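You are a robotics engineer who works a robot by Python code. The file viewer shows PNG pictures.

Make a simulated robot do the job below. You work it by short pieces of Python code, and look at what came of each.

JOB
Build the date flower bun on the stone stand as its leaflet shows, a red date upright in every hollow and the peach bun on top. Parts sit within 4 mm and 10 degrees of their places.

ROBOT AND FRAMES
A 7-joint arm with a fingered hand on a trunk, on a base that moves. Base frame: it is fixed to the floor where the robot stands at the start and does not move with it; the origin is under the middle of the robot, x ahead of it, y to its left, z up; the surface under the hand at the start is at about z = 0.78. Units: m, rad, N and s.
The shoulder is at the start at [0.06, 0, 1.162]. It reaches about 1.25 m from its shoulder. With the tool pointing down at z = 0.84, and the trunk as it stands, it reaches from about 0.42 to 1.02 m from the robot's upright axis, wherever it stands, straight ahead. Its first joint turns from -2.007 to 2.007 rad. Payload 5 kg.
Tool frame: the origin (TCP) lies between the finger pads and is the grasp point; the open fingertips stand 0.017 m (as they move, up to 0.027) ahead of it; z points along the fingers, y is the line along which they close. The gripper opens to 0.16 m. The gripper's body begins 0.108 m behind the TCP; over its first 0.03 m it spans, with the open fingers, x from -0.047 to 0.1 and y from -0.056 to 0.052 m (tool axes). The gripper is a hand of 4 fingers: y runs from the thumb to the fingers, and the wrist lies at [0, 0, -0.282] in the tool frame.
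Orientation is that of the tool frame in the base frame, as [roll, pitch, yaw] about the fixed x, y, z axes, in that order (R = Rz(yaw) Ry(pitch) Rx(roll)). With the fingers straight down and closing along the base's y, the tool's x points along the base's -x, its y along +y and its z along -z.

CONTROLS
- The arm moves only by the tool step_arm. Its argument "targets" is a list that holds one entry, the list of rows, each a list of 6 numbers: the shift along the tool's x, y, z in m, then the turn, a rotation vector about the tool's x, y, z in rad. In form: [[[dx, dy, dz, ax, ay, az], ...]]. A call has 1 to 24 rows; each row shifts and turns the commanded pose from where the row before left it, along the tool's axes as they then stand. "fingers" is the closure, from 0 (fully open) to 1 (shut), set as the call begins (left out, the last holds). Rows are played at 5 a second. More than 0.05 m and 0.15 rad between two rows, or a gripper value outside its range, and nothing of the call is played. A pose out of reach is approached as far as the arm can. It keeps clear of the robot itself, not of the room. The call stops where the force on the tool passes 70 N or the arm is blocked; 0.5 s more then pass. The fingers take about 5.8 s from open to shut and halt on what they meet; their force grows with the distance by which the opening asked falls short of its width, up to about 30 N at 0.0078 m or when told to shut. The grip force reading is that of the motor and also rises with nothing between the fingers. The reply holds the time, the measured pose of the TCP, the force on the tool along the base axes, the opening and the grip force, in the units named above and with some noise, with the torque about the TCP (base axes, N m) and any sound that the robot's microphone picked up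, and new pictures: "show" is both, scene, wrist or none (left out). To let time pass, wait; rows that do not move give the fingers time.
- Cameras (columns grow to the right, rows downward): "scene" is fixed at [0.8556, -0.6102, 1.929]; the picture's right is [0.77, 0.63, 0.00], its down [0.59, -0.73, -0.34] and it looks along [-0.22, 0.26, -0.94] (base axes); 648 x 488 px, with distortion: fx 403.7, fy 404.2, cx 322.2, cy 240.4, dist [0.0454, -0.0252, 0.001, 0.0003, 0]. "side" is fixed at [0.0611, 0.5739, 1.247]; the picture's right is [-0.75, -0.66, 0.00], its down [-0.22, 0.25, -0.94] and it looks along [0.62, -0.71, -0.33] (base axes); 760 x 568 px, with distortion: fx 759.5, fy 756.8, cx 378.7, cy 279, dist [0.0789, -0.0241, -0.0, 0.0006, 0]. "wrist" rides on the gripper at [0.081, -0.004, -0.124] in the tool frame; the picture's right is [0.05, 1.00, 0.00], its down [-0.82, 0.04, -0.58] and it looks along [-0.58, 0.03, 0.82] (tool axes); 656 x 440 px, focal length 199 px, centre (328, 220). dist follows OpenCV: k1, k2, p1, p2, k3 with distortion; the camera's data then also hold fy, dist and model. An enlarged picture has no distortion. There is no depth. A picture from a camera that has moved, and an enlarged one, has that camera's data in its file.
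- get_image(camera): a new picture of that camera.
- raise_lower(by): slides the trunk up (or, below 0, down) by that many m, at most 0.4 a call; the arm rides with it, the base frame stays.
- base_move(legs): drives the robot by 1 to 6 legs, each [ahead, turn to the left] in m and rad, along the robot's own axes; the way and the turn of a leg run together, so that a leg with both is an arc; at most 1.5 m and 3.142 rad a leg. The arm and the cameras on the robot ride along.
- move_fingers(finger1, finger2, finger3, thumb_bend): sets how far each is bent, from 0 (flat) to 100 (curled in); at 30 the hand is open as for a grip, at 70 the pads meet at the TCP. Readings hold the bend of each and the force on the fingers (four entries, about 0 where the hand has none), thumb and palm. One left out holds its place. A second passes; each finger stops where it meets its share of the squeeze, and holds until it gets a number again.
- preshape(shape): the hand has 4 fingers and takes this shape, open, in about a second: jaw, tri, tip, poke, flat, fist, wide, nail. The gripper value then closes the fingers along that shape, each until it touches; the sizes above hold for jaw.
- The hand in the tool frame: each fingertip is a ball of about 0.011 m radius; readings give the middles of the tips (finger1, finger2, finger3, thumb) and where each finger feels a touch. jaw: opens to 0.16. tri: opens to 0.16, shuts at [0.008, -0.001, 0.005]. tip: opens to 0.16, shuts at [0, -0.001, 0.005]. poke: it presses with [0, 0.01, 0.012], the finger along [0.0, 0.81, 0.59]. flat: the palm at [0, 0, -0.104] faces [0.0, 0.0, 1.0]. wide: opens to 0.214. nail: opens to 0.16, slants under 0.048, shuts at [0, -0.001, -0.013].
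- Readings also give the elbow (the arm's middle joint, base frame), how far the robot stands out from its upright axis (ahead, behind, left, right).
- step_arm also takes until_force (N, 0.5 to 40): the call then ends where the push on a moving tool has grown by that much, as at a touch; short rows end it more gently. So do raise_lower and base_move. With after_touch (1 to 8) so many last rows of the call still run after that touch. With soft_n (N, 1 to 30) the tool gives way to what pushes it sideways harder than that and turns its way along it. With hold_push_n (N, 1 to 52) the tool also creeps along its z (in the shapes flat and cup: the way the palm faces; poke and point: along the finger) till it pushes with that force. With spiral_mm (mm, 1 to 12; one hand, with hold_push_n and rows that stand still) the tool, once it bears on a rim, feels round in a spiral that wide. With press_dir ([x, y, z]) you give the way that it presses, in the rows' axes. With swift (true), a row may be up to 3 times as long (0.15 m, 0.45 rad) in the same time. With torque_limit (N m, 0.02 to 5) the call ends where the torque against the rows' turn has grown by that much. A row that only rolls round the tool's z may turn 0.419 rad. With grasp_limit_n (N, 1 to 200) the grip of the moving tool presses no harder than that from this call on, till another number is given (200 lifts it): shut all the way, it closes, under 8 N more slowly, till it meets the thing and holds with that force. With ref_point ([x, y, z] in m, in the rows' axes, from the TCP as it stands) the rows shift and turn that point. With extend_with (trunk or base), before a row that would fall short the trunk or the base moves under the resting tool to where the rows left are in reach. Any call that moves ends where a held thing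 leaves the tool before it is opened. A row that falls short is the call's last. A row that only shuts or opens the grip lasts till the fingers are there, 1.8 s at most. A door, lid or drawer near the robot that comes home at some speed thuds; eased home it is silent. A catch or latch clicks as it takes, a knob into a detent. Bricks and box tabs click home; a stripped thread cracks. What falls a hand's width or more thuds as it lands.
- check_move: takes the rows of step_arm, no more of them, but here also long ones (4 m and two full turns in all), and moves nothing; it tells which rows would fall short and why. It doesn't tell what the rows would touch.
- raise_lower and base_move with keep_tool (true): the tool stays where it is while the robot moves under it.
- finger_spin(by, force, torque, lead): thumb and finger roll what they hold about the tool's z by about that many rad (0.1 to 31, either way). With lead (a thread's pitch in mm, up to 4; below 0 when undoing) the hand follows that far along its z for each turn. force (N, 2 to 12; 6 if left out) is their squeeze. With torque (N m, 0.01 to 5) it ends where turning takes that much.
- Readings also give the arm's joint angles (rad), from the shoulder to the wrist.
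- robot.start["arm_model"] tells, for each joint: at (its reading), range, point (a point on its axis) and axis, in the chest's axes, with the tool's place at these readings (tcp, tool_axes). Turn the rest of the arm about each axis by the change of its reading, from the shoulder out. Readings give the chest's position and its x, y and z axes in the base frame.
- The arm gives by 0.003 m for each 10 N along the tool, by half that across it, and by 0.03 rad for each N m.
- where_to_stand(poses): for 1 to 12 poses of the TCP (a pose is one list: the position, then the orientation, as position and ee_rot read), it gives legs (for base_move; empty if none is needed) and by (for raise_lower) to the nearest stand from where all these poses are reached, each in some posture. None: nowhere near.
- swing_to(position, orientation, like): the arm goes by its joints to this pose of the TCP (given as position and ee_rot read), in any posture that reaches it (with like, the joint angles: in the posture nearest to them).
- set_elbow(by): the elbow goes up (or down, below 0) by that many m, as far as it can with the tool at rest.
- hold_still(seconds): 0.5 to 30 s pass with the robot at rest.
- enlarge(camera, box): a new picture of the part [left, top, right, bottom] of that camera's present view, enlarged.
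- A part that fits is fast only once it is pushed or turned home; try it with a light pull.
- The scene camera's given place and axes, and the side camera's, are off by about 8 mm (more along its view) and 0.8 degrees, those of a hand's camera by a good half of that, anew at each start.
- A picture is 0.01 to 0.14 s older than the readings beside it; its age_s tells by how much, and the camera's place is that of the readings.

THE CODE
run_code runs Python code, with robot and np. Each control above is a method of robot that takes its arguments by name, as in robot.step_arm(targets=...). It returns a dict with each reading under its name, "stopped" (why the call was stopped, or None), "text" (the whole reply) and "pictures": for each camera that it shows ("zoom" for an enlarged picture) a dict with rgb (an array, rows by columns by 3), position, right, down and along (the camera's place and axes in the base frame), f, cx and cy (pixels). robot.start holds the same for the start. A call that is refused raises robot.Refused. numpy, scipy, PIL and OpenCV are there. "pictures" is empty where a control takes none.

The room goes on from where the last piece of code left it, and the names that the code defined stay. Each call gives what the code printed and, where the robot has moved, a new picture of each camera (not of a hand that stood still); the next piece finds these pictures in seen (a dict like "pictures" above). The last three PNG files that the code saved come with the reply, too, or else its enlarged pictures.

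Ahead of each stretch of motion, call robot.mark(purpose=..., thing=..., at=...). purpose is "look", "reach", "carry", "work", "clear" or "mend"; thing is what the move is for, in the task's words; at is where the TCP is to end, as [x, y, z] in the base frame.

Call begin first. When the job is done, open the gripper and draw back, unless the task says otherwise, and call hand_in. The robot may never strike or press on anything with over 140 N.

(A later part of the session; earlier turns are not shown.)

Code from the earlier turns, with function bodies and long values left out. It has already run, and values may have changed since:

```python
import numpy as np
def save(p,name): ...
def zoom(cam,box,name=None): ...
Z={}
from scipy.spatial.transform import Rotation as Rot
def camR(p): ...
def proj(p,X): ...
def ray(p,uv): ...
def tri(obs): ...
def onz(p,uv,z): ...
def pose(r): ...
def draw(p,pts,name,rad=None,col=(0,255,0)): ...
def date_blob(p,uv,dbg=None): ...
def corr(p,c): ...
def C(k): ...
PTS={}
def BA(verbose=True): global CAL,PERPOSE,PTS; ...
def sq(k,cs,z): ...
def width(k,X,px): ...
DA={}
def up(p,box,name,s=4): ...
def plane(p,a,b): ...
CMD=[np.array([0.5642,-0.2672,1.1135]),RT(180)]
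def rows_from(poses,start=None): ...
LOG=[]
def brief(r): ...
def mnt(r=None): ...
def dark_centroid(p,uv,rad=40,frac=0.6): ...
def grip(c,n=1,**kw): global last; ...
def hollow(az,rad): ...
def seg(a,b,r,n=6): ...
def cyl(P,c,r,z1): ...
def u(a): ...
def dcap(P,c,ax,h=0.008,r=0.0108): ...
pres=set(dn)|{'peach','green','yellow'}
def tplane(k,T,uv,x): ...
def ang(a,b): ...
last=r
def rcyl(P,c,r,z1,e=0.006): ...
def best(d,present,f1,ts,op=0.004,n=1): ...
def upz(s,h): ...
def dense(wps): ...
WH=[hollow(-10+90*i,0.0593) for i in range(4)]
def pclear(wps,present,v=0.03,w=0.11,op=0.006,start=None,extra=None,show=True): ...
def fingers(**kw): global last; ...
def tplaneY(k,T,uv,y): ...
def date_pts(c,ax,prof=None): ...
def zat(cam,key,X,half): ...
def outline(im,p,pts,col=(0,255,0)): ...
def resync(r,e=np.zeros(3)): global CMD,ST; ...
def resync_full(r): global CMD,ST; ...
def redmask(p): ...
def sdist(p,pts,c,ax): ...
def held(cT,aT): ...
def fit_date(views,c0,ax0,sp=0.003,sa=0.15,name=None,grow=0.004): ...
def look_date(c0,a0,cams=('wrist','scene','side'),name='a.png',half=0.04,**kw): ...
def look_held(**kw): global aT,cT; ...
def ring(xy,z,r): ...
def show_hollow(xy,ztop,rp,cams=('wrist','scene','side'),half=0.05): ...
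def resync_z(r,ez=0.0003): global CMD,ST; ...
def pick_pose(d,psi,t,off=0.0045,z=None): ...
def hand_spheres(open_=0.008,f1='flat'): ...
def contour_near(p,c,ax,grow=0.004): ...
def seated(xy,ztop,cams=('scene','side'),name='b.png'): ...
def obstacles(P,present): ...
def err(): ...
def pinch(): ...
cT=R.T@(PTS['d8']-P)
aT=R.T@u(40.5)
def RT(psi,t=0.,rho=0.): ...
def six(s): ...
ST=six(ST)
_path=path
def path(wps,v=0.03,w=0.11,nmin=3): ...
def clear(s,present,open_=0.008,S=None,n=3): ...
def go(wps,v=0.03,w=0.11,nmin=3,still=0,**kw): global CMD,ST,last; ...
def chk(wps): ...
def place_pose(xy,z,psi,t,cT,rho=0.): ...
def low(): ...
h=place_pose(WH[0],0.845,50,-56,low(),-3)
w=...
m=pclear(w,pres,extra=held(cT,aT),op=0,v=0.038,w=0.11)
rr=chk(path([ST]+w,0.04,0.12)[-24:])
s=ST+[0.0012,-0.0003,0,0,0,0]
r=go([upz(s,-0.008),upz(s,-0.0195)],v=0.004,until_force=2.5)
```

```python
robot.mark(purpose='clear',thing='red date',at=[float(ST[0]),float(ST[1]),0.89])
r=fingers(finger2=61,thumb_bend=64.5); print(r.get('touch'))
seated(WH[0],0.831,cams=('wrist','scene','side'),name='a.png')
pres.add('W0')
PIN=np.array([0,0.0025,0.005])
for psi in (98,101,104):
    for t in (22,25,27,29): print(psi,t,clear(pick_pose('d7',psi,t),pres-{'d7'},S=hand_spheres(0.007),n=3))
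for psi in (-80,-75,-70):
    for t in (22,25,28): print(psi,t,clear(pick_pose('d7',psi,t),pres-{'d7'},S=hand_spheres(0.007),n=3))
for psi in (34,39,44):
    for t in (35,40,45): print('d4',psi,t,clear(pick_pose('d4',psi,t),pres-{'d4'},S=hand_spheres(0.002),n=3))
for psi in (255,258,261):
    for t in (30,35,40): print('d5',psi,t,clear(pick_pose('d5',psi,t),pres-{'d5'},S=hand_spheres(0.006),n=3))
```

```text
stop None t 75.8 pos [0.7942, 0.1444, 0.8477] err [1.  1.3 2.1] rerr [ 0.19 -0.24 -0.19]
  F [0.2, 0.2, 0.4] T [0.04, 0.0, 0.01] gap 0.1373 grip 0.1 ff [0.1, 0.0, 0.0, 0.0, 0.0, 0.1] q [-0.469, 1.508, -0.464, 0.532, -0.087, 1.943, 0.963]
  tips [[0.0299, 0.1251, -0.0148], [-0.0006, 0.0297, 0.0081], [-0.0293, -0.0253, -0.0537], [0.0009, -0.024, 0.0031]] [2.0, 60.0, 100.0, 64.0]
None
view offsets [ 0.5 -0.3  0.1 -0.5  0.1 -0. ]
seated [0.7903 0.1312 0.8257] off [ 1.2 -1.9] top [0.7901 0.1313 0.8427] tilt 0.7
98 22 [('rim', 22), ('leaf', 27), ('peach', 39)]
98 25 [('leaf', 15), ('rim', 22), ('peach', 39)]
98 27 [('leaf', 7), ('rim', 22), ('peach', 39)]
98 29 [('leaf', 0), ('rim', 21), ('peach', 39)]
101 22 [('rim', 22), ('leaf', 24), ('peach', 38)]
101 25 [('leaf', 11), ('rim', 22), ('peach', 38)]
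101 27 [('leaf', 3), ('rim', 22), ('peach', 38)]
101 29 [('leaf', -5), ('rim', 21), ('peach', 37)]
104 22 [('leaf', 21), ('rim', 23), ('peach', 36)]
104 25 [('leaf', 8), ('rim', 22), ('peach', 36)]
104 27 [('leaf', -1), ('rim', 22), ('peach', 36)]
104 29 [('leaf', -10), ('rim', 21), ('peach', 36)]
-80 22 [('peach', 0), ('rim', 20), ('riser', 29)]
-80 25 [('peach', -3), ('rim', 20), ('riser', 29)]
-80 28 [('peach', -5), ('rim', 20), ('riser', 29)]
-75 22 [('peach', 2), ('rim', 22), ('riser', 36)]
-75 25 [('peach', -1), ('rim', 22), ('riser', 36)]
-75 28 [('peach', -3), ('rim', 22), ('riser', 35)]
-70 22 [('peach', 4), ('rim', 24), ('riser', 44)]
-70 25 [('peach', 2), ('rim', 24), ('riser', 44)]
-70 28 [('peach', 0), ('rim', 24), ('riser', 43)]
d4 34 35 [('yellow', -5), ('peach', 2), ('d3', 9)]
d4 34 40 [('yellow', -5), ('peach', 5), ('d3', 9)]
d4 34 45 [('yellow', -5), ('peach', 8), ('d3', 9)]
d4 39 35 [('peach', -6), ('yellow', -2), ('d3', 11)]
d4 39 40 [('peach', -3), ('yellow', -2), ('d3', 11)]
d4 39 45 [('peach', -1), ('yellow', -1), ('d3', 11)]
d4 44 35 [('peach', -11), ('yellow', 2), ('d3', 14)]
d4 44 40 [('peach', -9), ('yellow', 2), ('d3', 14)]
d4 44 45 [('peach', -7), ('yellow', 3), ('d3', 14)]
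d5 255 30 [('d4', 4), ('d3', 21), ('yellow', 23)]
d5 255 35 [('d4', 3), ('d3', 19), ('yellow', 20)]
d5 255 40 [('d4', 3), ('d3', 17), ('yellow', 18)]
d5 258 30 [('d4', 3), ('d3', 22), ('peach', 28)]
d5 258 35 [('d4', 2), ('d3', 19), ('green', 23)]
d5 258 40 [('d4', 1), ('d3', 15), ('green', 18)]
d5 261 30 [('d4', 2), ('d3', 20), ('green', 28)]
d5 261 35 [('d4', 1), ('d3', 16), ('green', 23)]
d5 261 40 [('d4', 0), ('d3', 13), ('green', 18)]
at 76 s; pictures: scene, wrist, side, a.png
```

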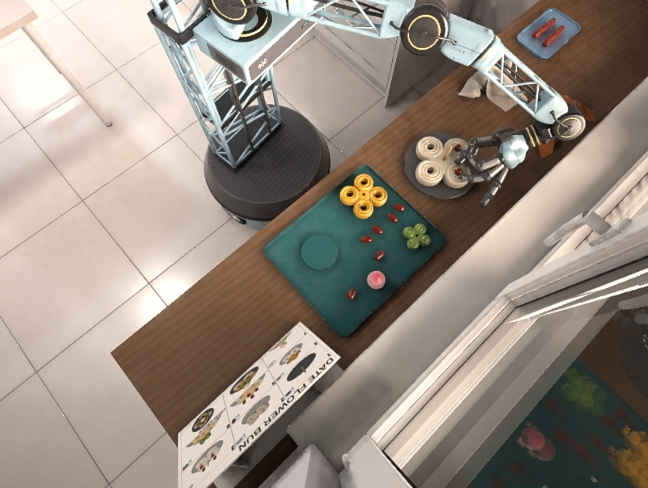

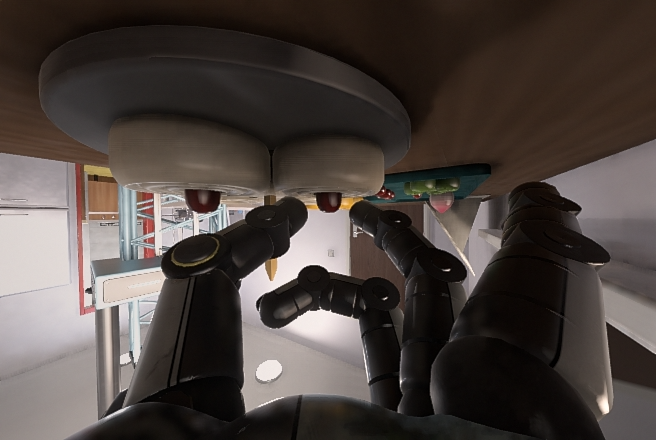

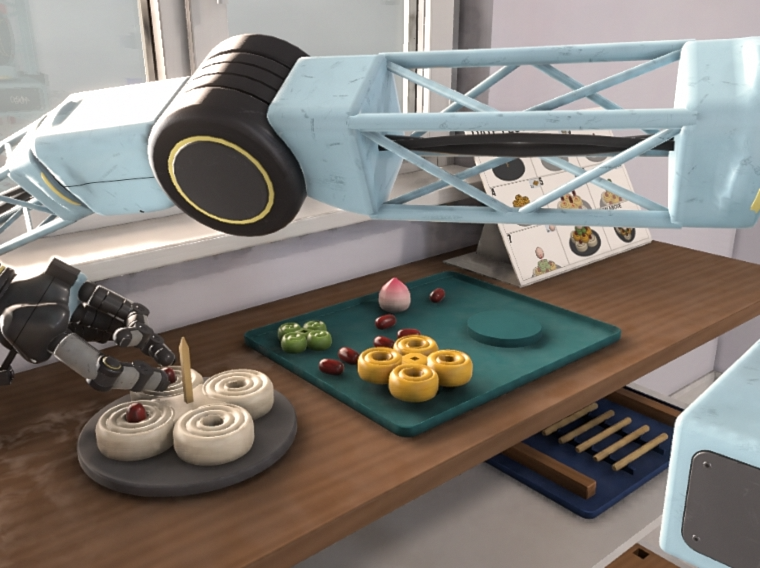

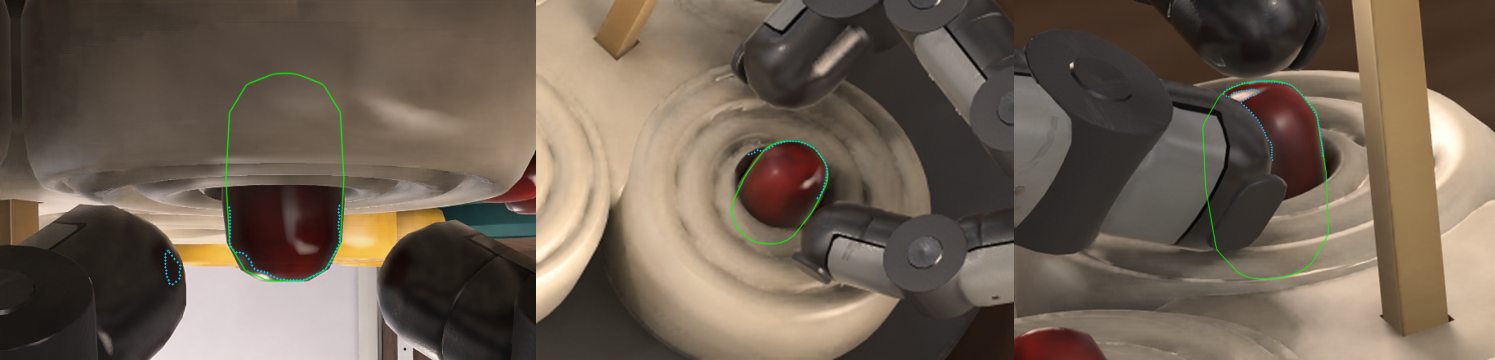

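```python
cT0=np.array([0.0006,0.0047,0.015])
def low0(t): return cT0+0.012*np.array([np.cos(np.radians(t)),-0.06,np.sin(np.radians(t))])
p7=six(pick_pose('d7',102,24))
for psi in (130,140,150,160,170,180,190,200): print(psi,clear(place_pose(WH[2],0.826,psi,-65,low0(24),-2),pres,S=hand_spheres(0.006),n=4))
for t in (-50,-55):
  for psi in (55,65,75,85,175,185,215,225,235,245,265,280): print('right',t,psi,clear(place_pose(WH[3],0.826,psi,t,low0(90+t),-2),pres|{'W2'},S=hand_spheres(0.006),n=4))
w=[ST+[0.003,0,0.035,0,2,0],(0.795,0.02,0.93,62,-32,-1),(0.775,-0.31,0.90,96,16,0),upz(p7,0.033)]
m=pclear(w,pres,v=0.044,w=0.13,op=0.004)
def dense(wps):
    out=[];a=ST
    for b in wps:
        b=six(b); n=int(np.ceil(max(np.abs(b[3:]-a[3:]).max()/45,1))); out+=[a+(b-a)*k/n for k in range(1,n+1)]; a=b
    return out
rr=chk(dense(w+[p7,upz(p7,0.08),place_pose(WH[2],0.83,140,-65,low0(24),-2)]))
```

```text
130 [('W', -1), ('stand', 19), ('W1', 32), ('skewer', 39)]
140 [('W', -1), ('stand', 20), ('W1', 40), ('skewer', 43)]
150 [('W', -1), ('stand', 24), ('skewer', 47), ('W1', 47)]
160 [('W', -1), ('stand', 29), ('skewer', 51), ('W1', 51)]
170 [('W', -1), ('stand', 33), ('skewer', 54), ('W1', 54)]
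180 [('W', -1), ('stand', 33), ('skewer', 54), ('W1', 58)]
190 [('W', -1), ('stand', 33), ('skewer', 49), ('W1', 62)]
200 [('W', -1), ('stand', 33), ('skewer', 43), ('W1', 66)]
right -50 55 [('W', 1), ('W2', 6), ('skewer', 7), ('W0', 31)]
right -50 65 [('W', 1), ('W2', 6), ('skewer', 14), ('W0', 24)]
right -50 75 [('W', 1), ('W2', 10), ('W0', 18), ('skewer', 20)]
right -50 85 [('W', 1), ('skewer', 12), ('W0', 14), ('W2', 17)]
right -50 175 [('W', 1), ('W2', 14), ('skewer', 15), ('stand', 30)]
right -50 185 [('W', 1), ('W2', 13), ('skewer', 23), ('stand', 30)]
right -50 215 [('W', 1), ('yellow', 26), ('W2', 29), ('stand', 30)]
right -50 225 [('W', 1), ('yellow', 18), ('stand', 30), ('W2', 36)]
right -50 235 [('W', 1), ('yellow', 12), ('stand', 32), ('W2', 43)]
right -50 245 [('W', 1), ('yellow', 12), ('stand', 35), ('riser', 48)]
right -50 265 [('W', 1), ('yellow', 34), ('d1', 35), ('stand', 35)]
right -50 280 [('W', 1), ('stand', 35), ('W0', 37), ('green', 43)]
right -55 55 [('W', 0), ('skewer', 2), ('W2', 5), ('W0', 26)]
right -55 65 [('W', 0), ('W2', 4), ('skewer', 9), ('W0', 19)]
right -55 75 [('W', -1), ('W2', 7), ('W0', 14), ('skewer', 15)]
right -55 85 [('W', 0), ('skewer', 8), ('W0', 11), ('W2', 13)]
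right -55 175 [('W', 0), ('W2', 11), ('skewer', 16), ('stand', 27)]
right -55 185 [('W', -1), ('W2', 12), ('skewer', 24), ('stand', 27)]
right -55 215 [('W', 0), ('yellow', 16), ('stand', 27), ('W2', 29)]
right -55 225 [('W', 0), ('yellow', 5), ('stand', 27), ('rim', 35)]
right -55 235 [('yellow', -2), ('W', 0), ('stand', 29), ('riser', 32)]
right -55 245 [('yellow', -3), ('W', 0), ('stand', 33), ('riser', 34)]
right -55 265 [('W', 0), ('d1', 22), ('d2', 25), ('yellow', 26)]
right -55 280 [('W', 0), ('green', 30), ('d1', 33), ('stand', 34)]
clear [('W', (4, 0.03)), ('W0', (4, 0.03)), ('W1', (11, 0.03)), ('skewer', (17, 0.16)), ('sill', (17, 0.58)), ('d7', (21, 1.0))] rows 17
every row is in reach
at 76 s; pictures: scene, wrist, side
```

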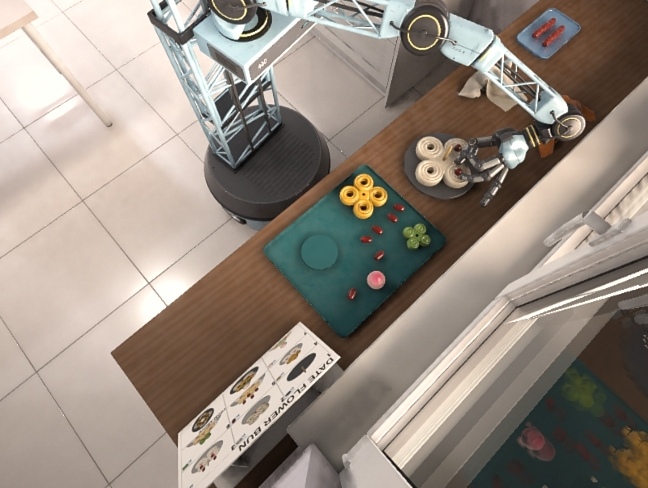

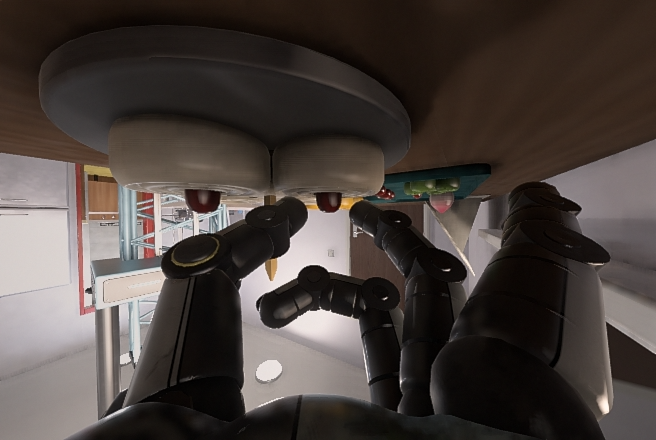

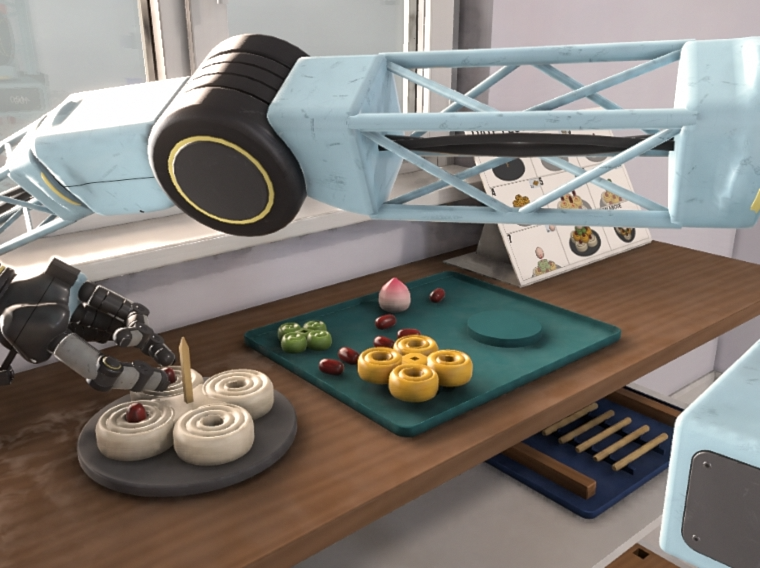

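```python
w[1]=(0.79,0.02,0.93,62,-32,-1); w[2]=(0.768,-0.31,0.90,96,16,0)
pclear(w,pres,v=0.044,w=0.13,op=0.004)
robot.mark(purpose='reach',thing='red date',at=[float(v) for v in p7[:3]])
r=go(w,v=0.04,w=0.12); print(r['fingertips'],r['bend'])
def see_date(d):
    c,a=look_date(PTS[d],u(DA[d]),name='a.png'); print(d,c-PTS[d],np.degrees(np.arctan2(a[1],a[0]))); return c,a
c,a=see_date('d7')
P,R=pose(last); Wp=P-0.282*R[:,2]; print(Wp); save(zat('scene','sc_x',Wp,0.12),'b.png')
```

```text
clear [('W', (4, 0.03)), ('W0', (4, 0.03)), ('W1', (11, 0.03)), ('skewer', (15, 0.16)), ('sill', (21, 0.9)), ('d7', (21, 1.0))] rows 17
stop None t 80.0 pos [0.767, -0.38, 0.8414] err [-2.4 -0.4  2.3] rerr [-0.08 -0.16  0.04]
  F [-0.2, 0.8, -0.8] T [-0.02, 0.01, -0.03] gap 0.1375 grip 0.0 ff [0.1, 0.0, 0.1, 0.1, 0.0, 0.0] q [0.536, 1.166, -0.124, 1.004, 0.412, 1.314, -0.986]
[[0.0299, 0.1251, -0.0148], [0.0001, 0.029, 0.0057], [-0.0293, -0.0253, -0.0537], [0.0009, -0.024, 0.0031]] [2.0, 61.0, 100.0, 64.0]
view offsets [ 0.1  0.2  0.  -0.  -0.   0.4]
d7 [-0.0003  0.0001  0.0005] -74.39801738200302
[ 0.7902 -0.4918  1.0992]
at 80 s; pictures: scene, wrist, side, a.png, b.png
```

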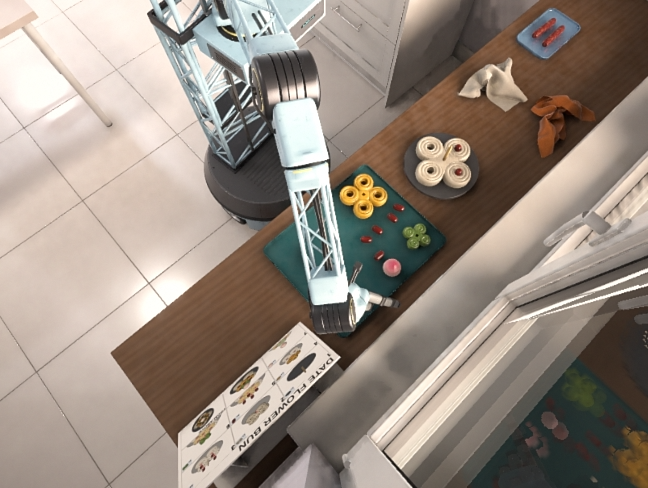

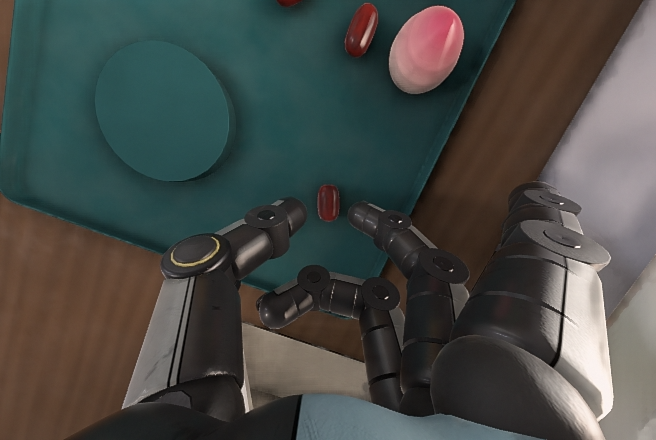

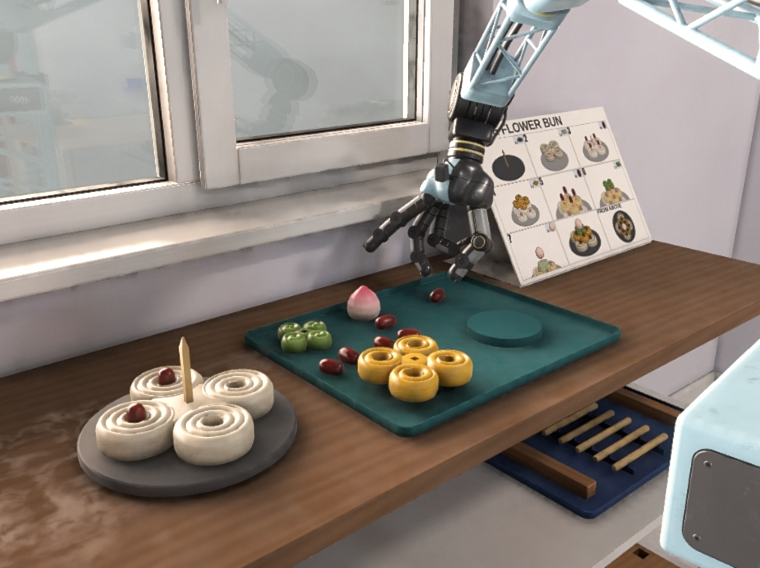

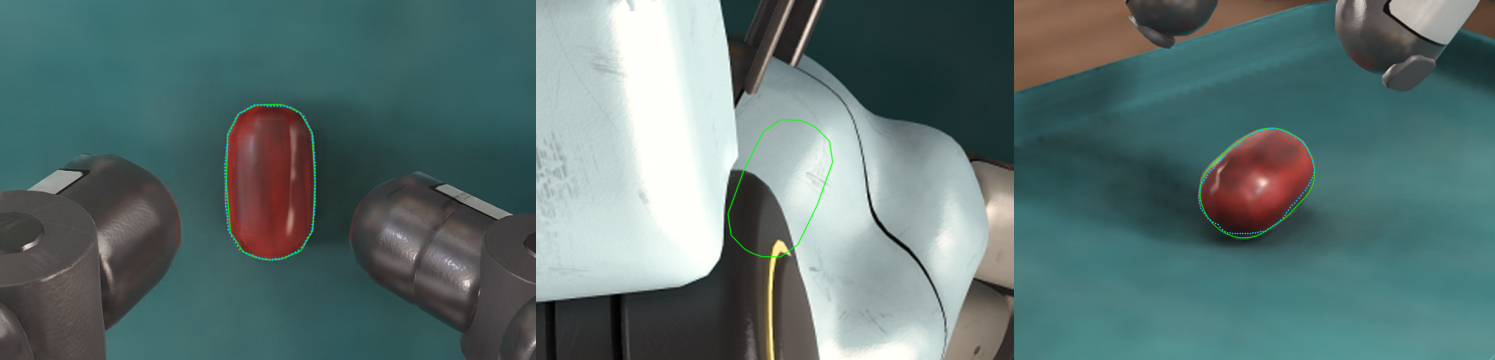

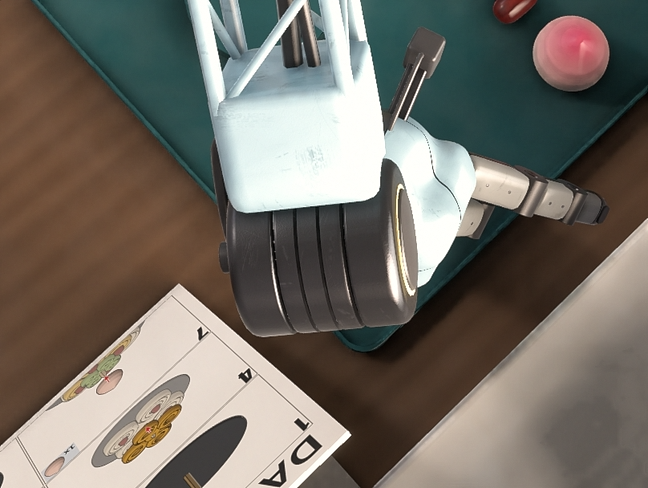

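```python
print(last['text'])
S=hand_spheres(0.006); Pth=path([LOG[-2][0]]+w,0.01,0.03)
print('min model clearance to old peach',min(dict(clear(s,pres,S=S,n=30))['peach'] for s in Pth))
g=np.array([0.81,-0.235,0.82])
save(zat('scene','sc_p',g,0.05),'a.png'); save(zat('side','si_p',g,0.05),'b.png'); Z['wr_p']=zoom('wrist',[330,0,490,107],'c.png')
```

```text
time_s: 80.0
position: [0.767, -0.38, 0.8414]
ee_rot: [3.139, -0.417, 1.782]
wrist_force: [-0.2, 0.8, -0.8]
wrist_torque: [-0.02, 0.01, -0.03]
finger_gap: 0.1375
grip_force: 0.0
shape: fingers
bend: [2.0, 61.0, 100.0, 64.0]
finger forces: [0.1, 0.0, 0.1, 0.1, 0.0, 0.0]
fingertips: [[0.0299, 0.1251, -0.0148], [0.0001, 0.029, 0.0057], [-0.0293, -0.0253, -0.0537], [0.0009, -0.024, 0.0031]]
joint angles: [0.536, 1.166, -0.124, 1.004, 0.412, 1.314, -0.986]
elbow: [0.4665, -0.245, 1.3192]
joints allow a turn about the tool's z of: [4.189, -2.443]
trunk travel left (down, up): [-0.517, 0.473]
robot x, y, heading: [-0.001, -0.002, 0.002]
stands out: [0.901, 0.31, 0.35, 0.561]
chest position: [0.0001, -0.0003, 1.1614]
chest axes: [[1.0, -0.0001, -0.0001], [0.0001, 1.0, 0.0002], [0.0001, -0.0002, 1.0]]
min model clearance to old peach 37
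at 80 s; pictures: a.png, b.png, c.png
```

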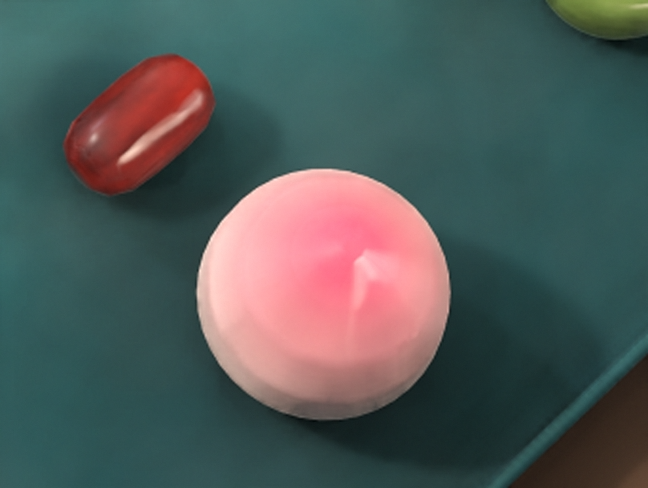

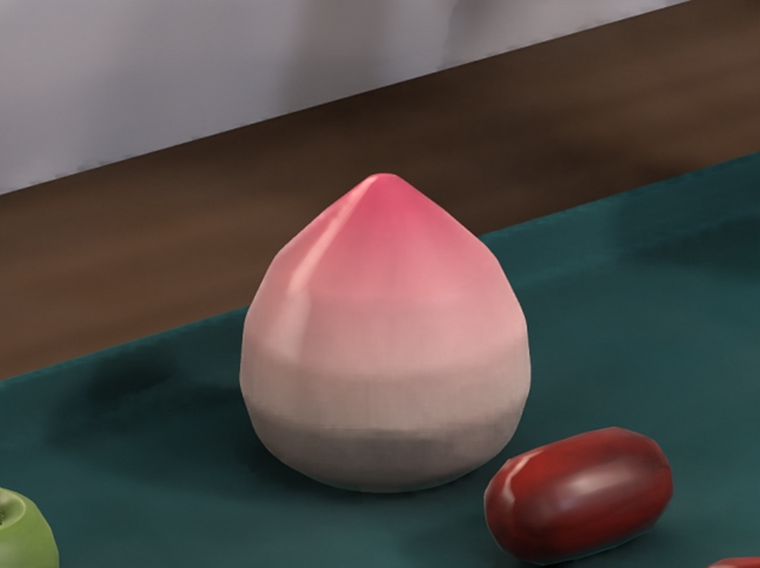

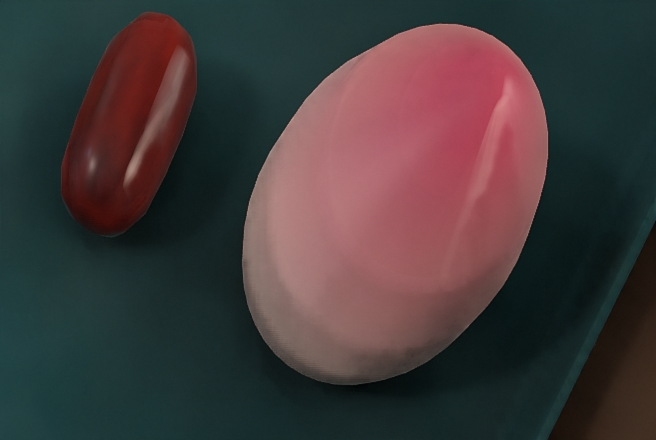

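```python
X,e=tri([(C('sc_p'),(362,252)),(C('si_p'),(384,175))]); print(X,e,X-PTS['pt'])
PT_OLD=PTS['pt'].copy(); PTS['pt']=X
p7=six(pick_pose('d7',103,24)); p7[:3]+=[0.0012,0.0003,-0.0012]
print(clear(p7,pres-{'d7'},S=hand_spheres(0.006)))
r=go([upz(p7,0.010),p7],v=0.006,until_force=3); print(r.get('touch'))
if r['stopped']: resync_z(r)
else: pinch()
P,R=pose(last); cT=R.T@(PTS['d7']-P); aT=R.T@u(105); c,a=look_held(cams=('wrist','side'))
```

```text
[ 0.8147 -0.2389  0.8395] [np.float64(0.98), np.float64(0.98)] [0.0138 0.0589 0.0002]
[('leaf', 12), ('rim', 21), ('riser', 51)]
stop None t 82.0 pos [0.7702, -0.3796, 0.8052] err [-0.5 -0.3  0.3] rerr [-0.03 -0.09 -0.13]
  F [0.2, 0.0, -0.2] T [0.02, 0.02, 0.01] gap 0.1375 grip 0.0 ff [0.0, 0.0, 0.0, 0.0, 0.0, 0.0] q [0.527, 1.22, -0.136, 0.969, 0.426, 1.304, -1.007]
None
stop None t 83.3 pos [0.7699, -0.3794, 0.8068] err [-0.8 -0.1  1.9] rerr [ 0.1   0.11 -0.06]
  F [-1.4, -0.8, 2.5] T [0.01, 0.0, -0.02] gap 0.1303 grip 2.4 ff [0.0, 2.6, 0.1, 0.1, 1.8, 0.0] q [0.527, 1.22, -0.138, 0.967, 0.424, 1.306, -1.005]
  tips [[0.0299, 0.1251, -0.0148], [-0.0006, 0.0227, 0.0085], [-0.0293, -0.0253, -0.0537], [0.0001, -0.0174, 0.0041]] [2.0, 63.0, 100.0, 69.0]
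  touch [None, [-0.0055, 0.0189, 0.0181], None, [-0.0042, -0.0116, 0.0138]]
view offsets [-0.   0.  -0.1 -0. ]
date [ 0.7721 -0.372   0.7962] [-0.3075  0.9441  0.1189] in tool [0.0018 0.0038 0.0124] [ 0.9512 -0.0884  0.2957] lower end [ 0.7678 -0.3588  0.7979]
at 83 s; pictures: scene, wrist, side, a.png
```

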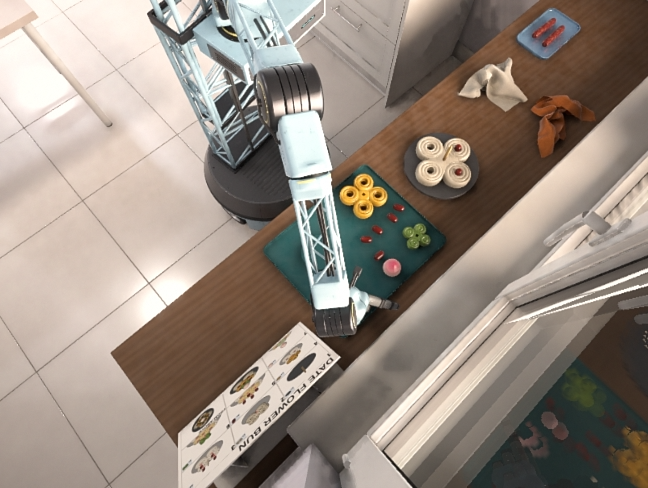

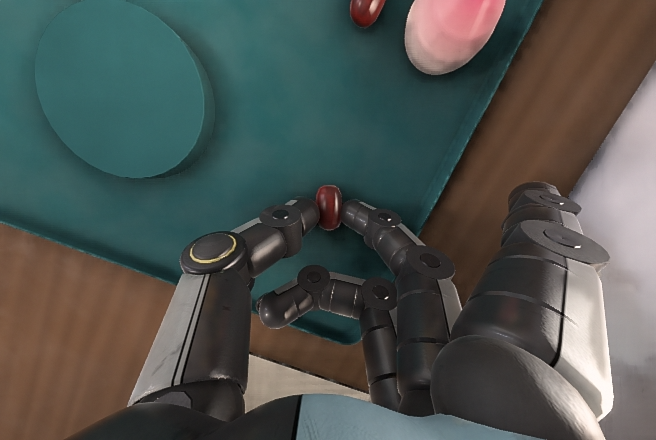

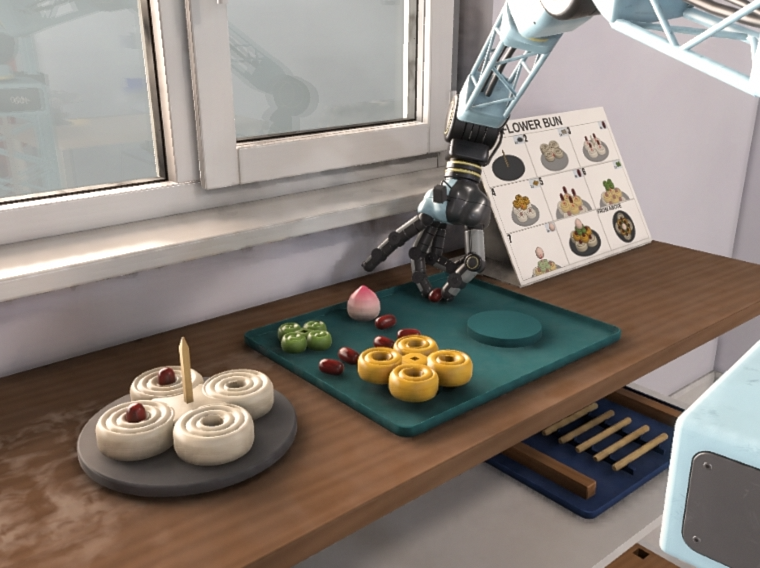

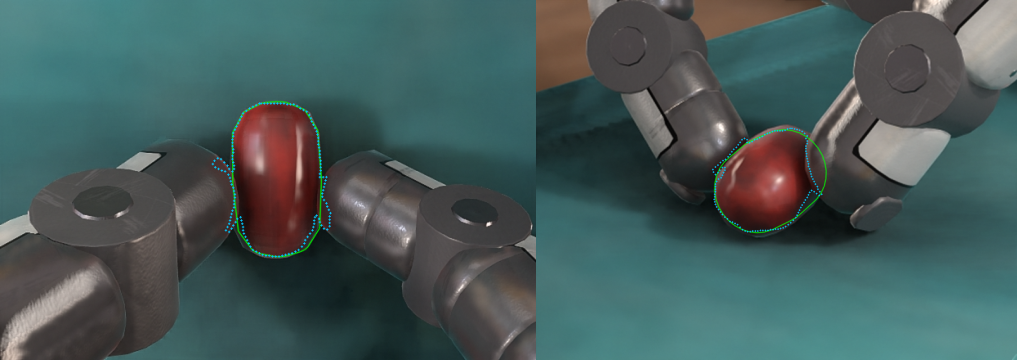

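```python
pinch(); c,a=look_held(cams=('wrist','side'))
```

```text
stop None t 84.8 pos [0.7708, -0.3803, 0.807] err [ 0.1 -1.   2.1] rerr [-0.01 -0.19 -0.12]
  F [0.3, -0.1, 2.3] T [0.01, -0.09, 0.0] gap 0.1278 grip 2.0 ff [0.0, 3.2, 0.0, 0.0, 0.3, 0.0] q [0.527, 1.218, -0.136, 0.97, 0.428, 1.3, -1.009]
  tips [[0.0299, 0.1251, -0.0148], [-0.0004, 0.0257, 0.0088], [-0.0293, -0.0253, -0.0537], [0.0003, -0.0145, 0.0039]] [2.0, 62.0, 100.0, 69.0]
  touch [None, [-0.0062, 0.0236, 0.0206], None, [-0.0011, -0.0035, 0.0095]]
view offsets [-0.4  0.1 -0.5 -0.1]
date [ 0.774  -0.3724  0.796 ] [-0.3604  0.9276  0.0981] in tool [0.0019 0.0049 0.0129] [ 0.9399 -0.1443  0.3096] lower end [ 0.769  -0.3594  0.7974]
at 85 s; pictures: scene, wrist, side, a.png
```

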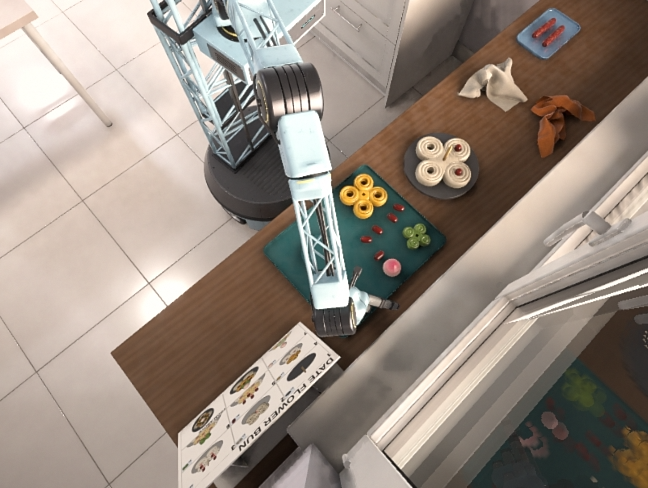

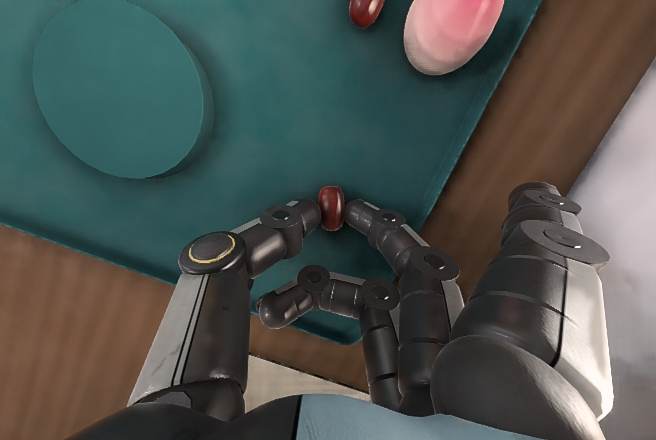

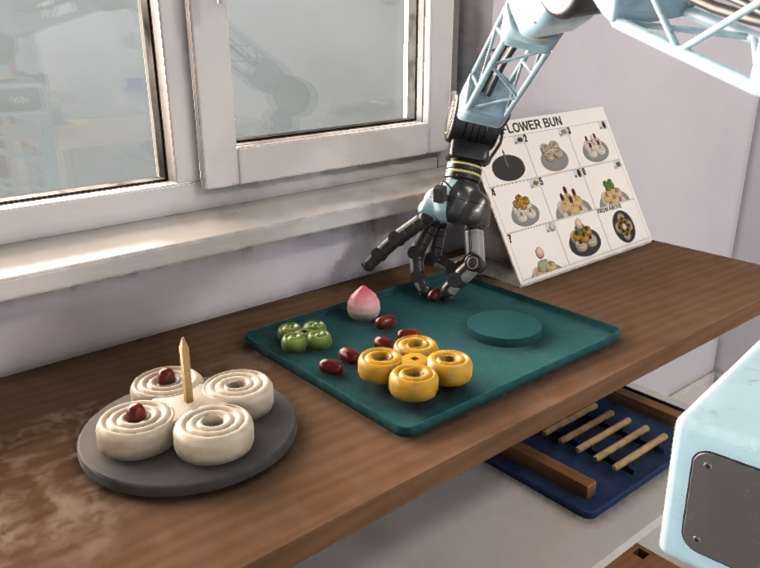

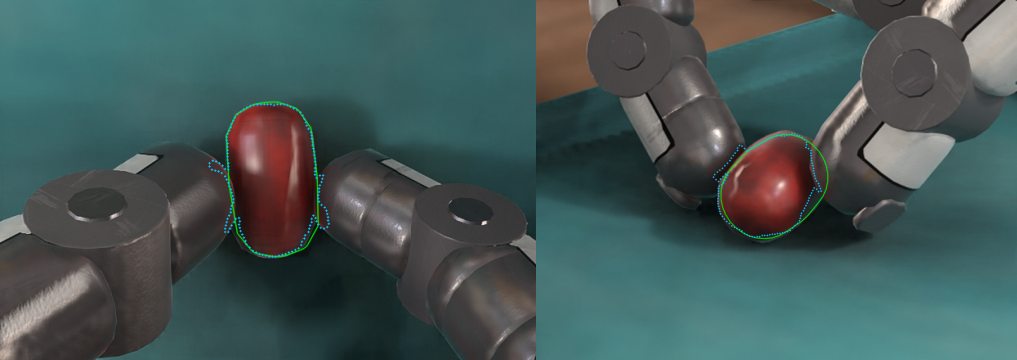

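```python
r=go([upz(ST,0.0022)],nmin=1); print(r['fingertips'],r.get('touch'))
if r['stopped']: resync_z(r)
pinch(); c,a=look_held(cams=('wrist','side'))
```

```text
stop None t 86.0 pos [0.7701, -0.3793, 0.8075] err [-0.6 -0.   0.4] rerr [-0.03 -0.09 -0.02]
  F [0.1, 0.4, 0.6] T [-0.03, 0.0, 0.02] gap 0.1271 grip 0.2 ff [0.1, 0.0, 0.0, 0.0, 0.0, 0.0] q [0.527, 1.218, -0.136, 0.97, 0.426, 1.304, -1.007]
[[0.0299, 0.1251, -0.0148], [-0.0008, 0.0269, 0.0068], [-0.0293, -0.0253, -0.0537], [0.0003, -0.0145, 0.0039]] None
stop None t 87.1 pos [0.7714, -0.3806, 0.8072] err [ 0.7 -1.3  0.1] rerr [-0.01 -0.19 -0.07]
  F [0.0, -1.6, 1.9] T [-0.01, -0.08, -0.03] gap 0.1262 grip 1.1 ff [0.0, 1.8, 0.0, 0.1, 1.0, 0.0] q [0.527, 1.216, -0.136, 0.97, 0.426, 1.304, -1.009]
  tips [[0.0299, 0.1251, -0.0148], [-0.0007, 0.0248, 0.0093], [-0.0293, -0.0253, -0.0537], [0.0002, -0.0116, 0.004]] [2.0, 62.0, 100.0, 70.0]
  touch [None, [-0.0018, 0.0161, 0.0114], None, [-0.0009, -0.0005, 0.008]]
view offsets [-0.4  0.3 -0.5 -0. ]
date [ 0.7763 -0.3732  0.7962] [-0.3671  0.9266  0.0821] in tool [0.0011 0.0063 0.0126] [ 0.9339 -0.1501  0.3244] lower end [ 0.7711 -0.3603  0.7973]
at 87 s; pictures: scene, wrist, side, a.png
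```

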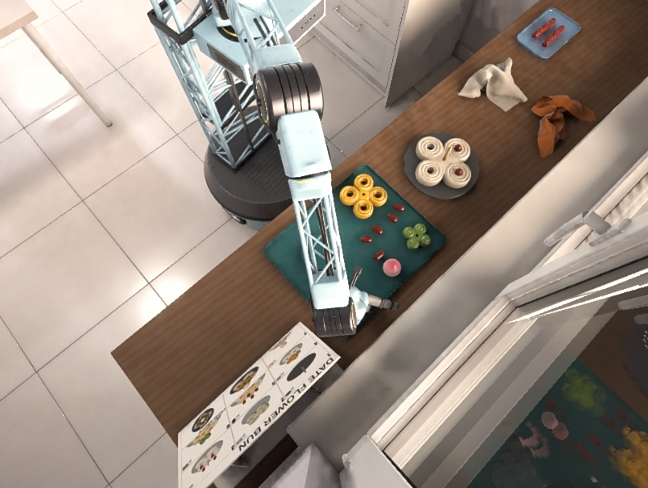

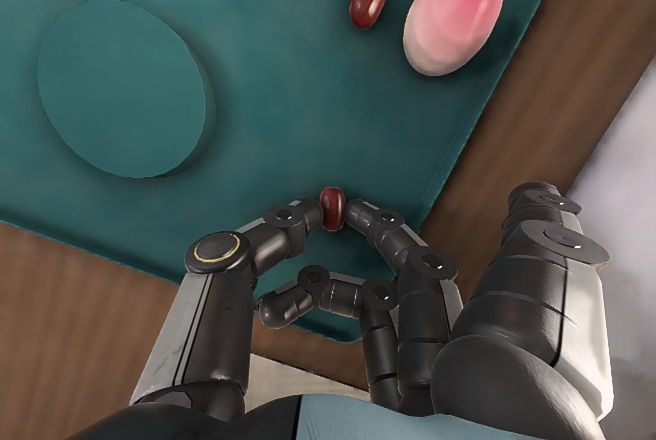

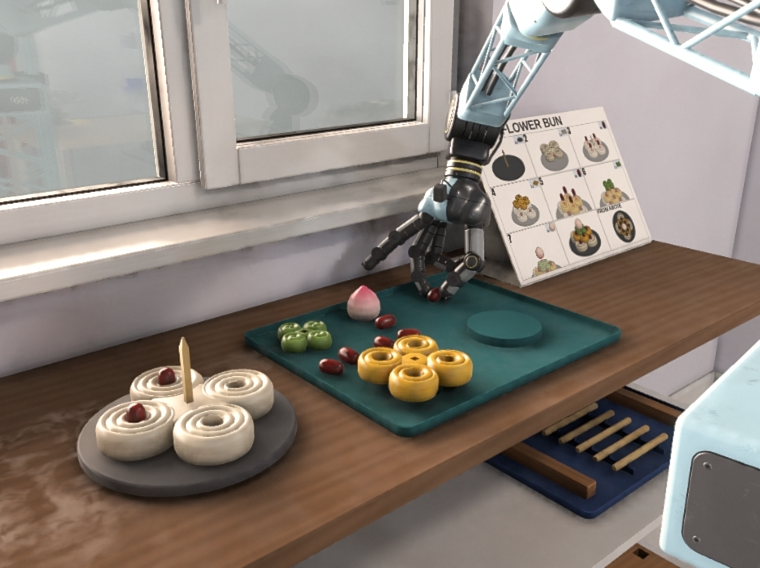

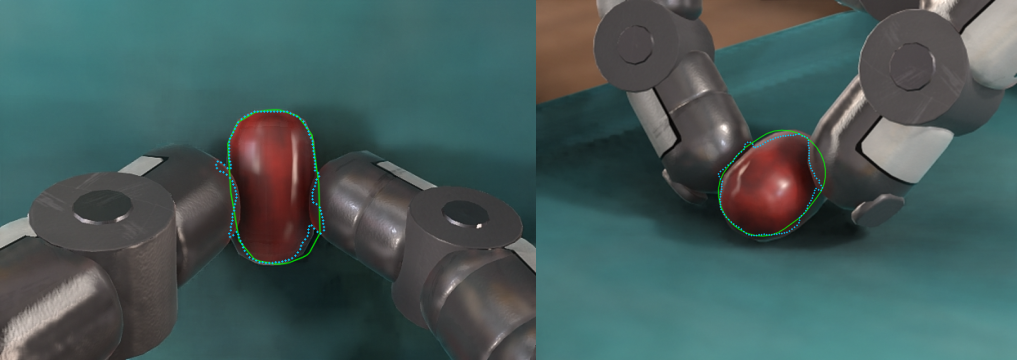

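```python
r=fingers(finger2=70); print(r.get('touch')); c,a=look_held(cams=('wrist','side'))
```

```text
stop None t 88.0 pos [0.7713, -0.3803, 0.8068] err [ 0.6 -1.  -0.3] rerr [-0.01 -0.19 -0.07]
  F [0.9, 0.4, 0.3] T [0.02, -0.02, 0.0] gap 0.1279 grip 1.4 ff [0.0, 1.8, 0.0, 0.1, 0.8, 0.0] q [0.527, 1.216, -0.136, 0.97, 0.426, 1.304, -1.009]
  tips [[0.0299, 0.1251, -0.0148], [-0.0002, 0.0232, 0.0096], [-0.0293, -0.0253, -0.0537], [0.0001, -0.0136, 0.0025]] [2.0, 63.0, 100.0, 68.0]
[None, [-0.0009, 0.0136, 0.0108], None, [-0.0007, -0.0031, 0.008]]
view offsets [-0.3  0.1 -0.2 -0. ]
date [ 0.7736 -0.374   0.7956] [-0.3109  0.9442  0.1085] in tool [0.0006 0.0036 0.0126] [ 0.9488 -0.0913  0.3024] lower end [ 0.7692 -0.3608  0.7971]
at 88 s; pictures: scene, wrist, side, a.png
```

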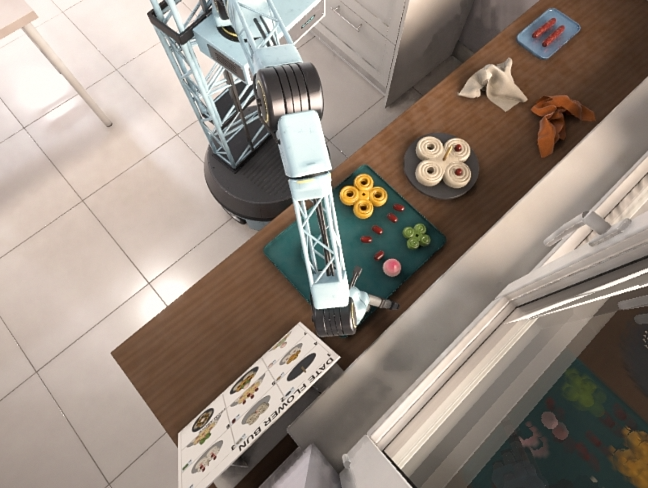

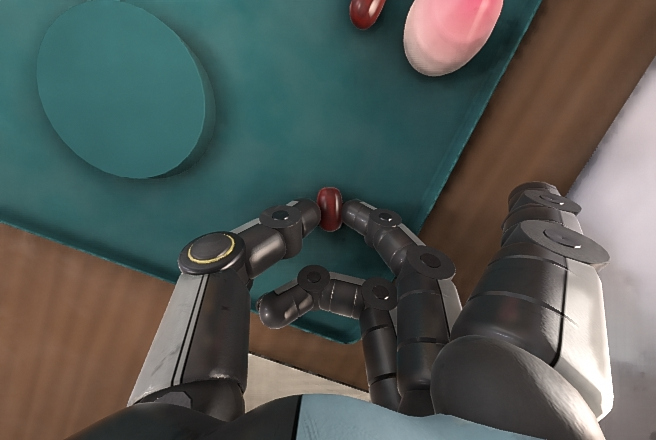

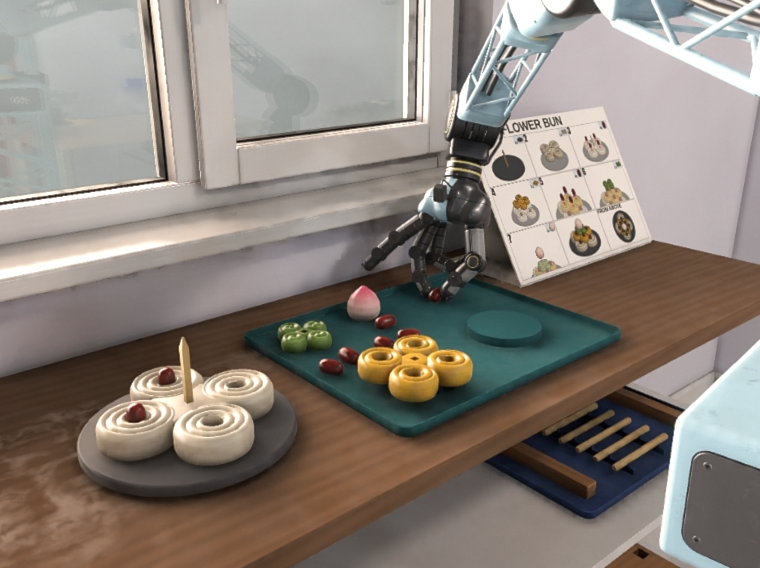

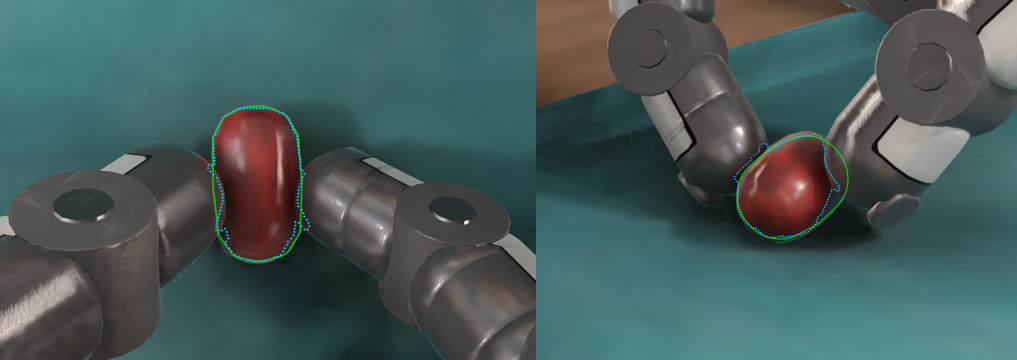

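```python
robot.mark(purpose='carry',thing='red date',at=[float(WH[2][0])-0.01,float(WH[2][1])+0.005,0.846])
pres.discard('d7')
r=go([upz(ST,0.012),ST+[-0.004,0.002,0.035,0,0,0]],v=0.008); print(r['fingertips'],r['bend'],r.get('touch'))
if r['stopped']: resync_z(r)
c,a=look_held(cams=('wrist','side'))
```

```text
stop None t 89.7 pos [0.7669, -0.3775, 0.8421] err [ 0.2 -0.2  0. ] rerr [-0.14 -0.12 -0.02]
  F [0.6, -0.3, 0.5] T [-0.01, 0.01, 0.0] gap 0.1268 grip 2.8 ff [0.0, 2.3, 0.1, 0.0, 2.7, 0.0] q [0.525, 1.161, -0.136, 1.011, 0.417, 1.319, -1.002]
[[0.0299, 0.1251, -0.0148], [-0.0002, 0.0232, 0.0096], [-0.0293, -0.0253, -0.0537], [0.0001, -0.0133, 0.0055]] [2.0, 63.0, 100.0, 70.0] [None, [-0.0006, 0.0146, 0.0115], None, [-0.0014, -0.0029, 0.0091]]
view offsets [0.2 0.2 0.1 0.4]
date [ 0.7711 -0.3713  0.8289] [-0.2717  0.9599  0.0686] in tool [-0.0007  0.0055  0.0141] [ 0.9392 -0.049   0.3398] lower end [ 0.7673 -0.3579  0.8299]
at 90 s; pictures: scene, wrist, side, a.png
```

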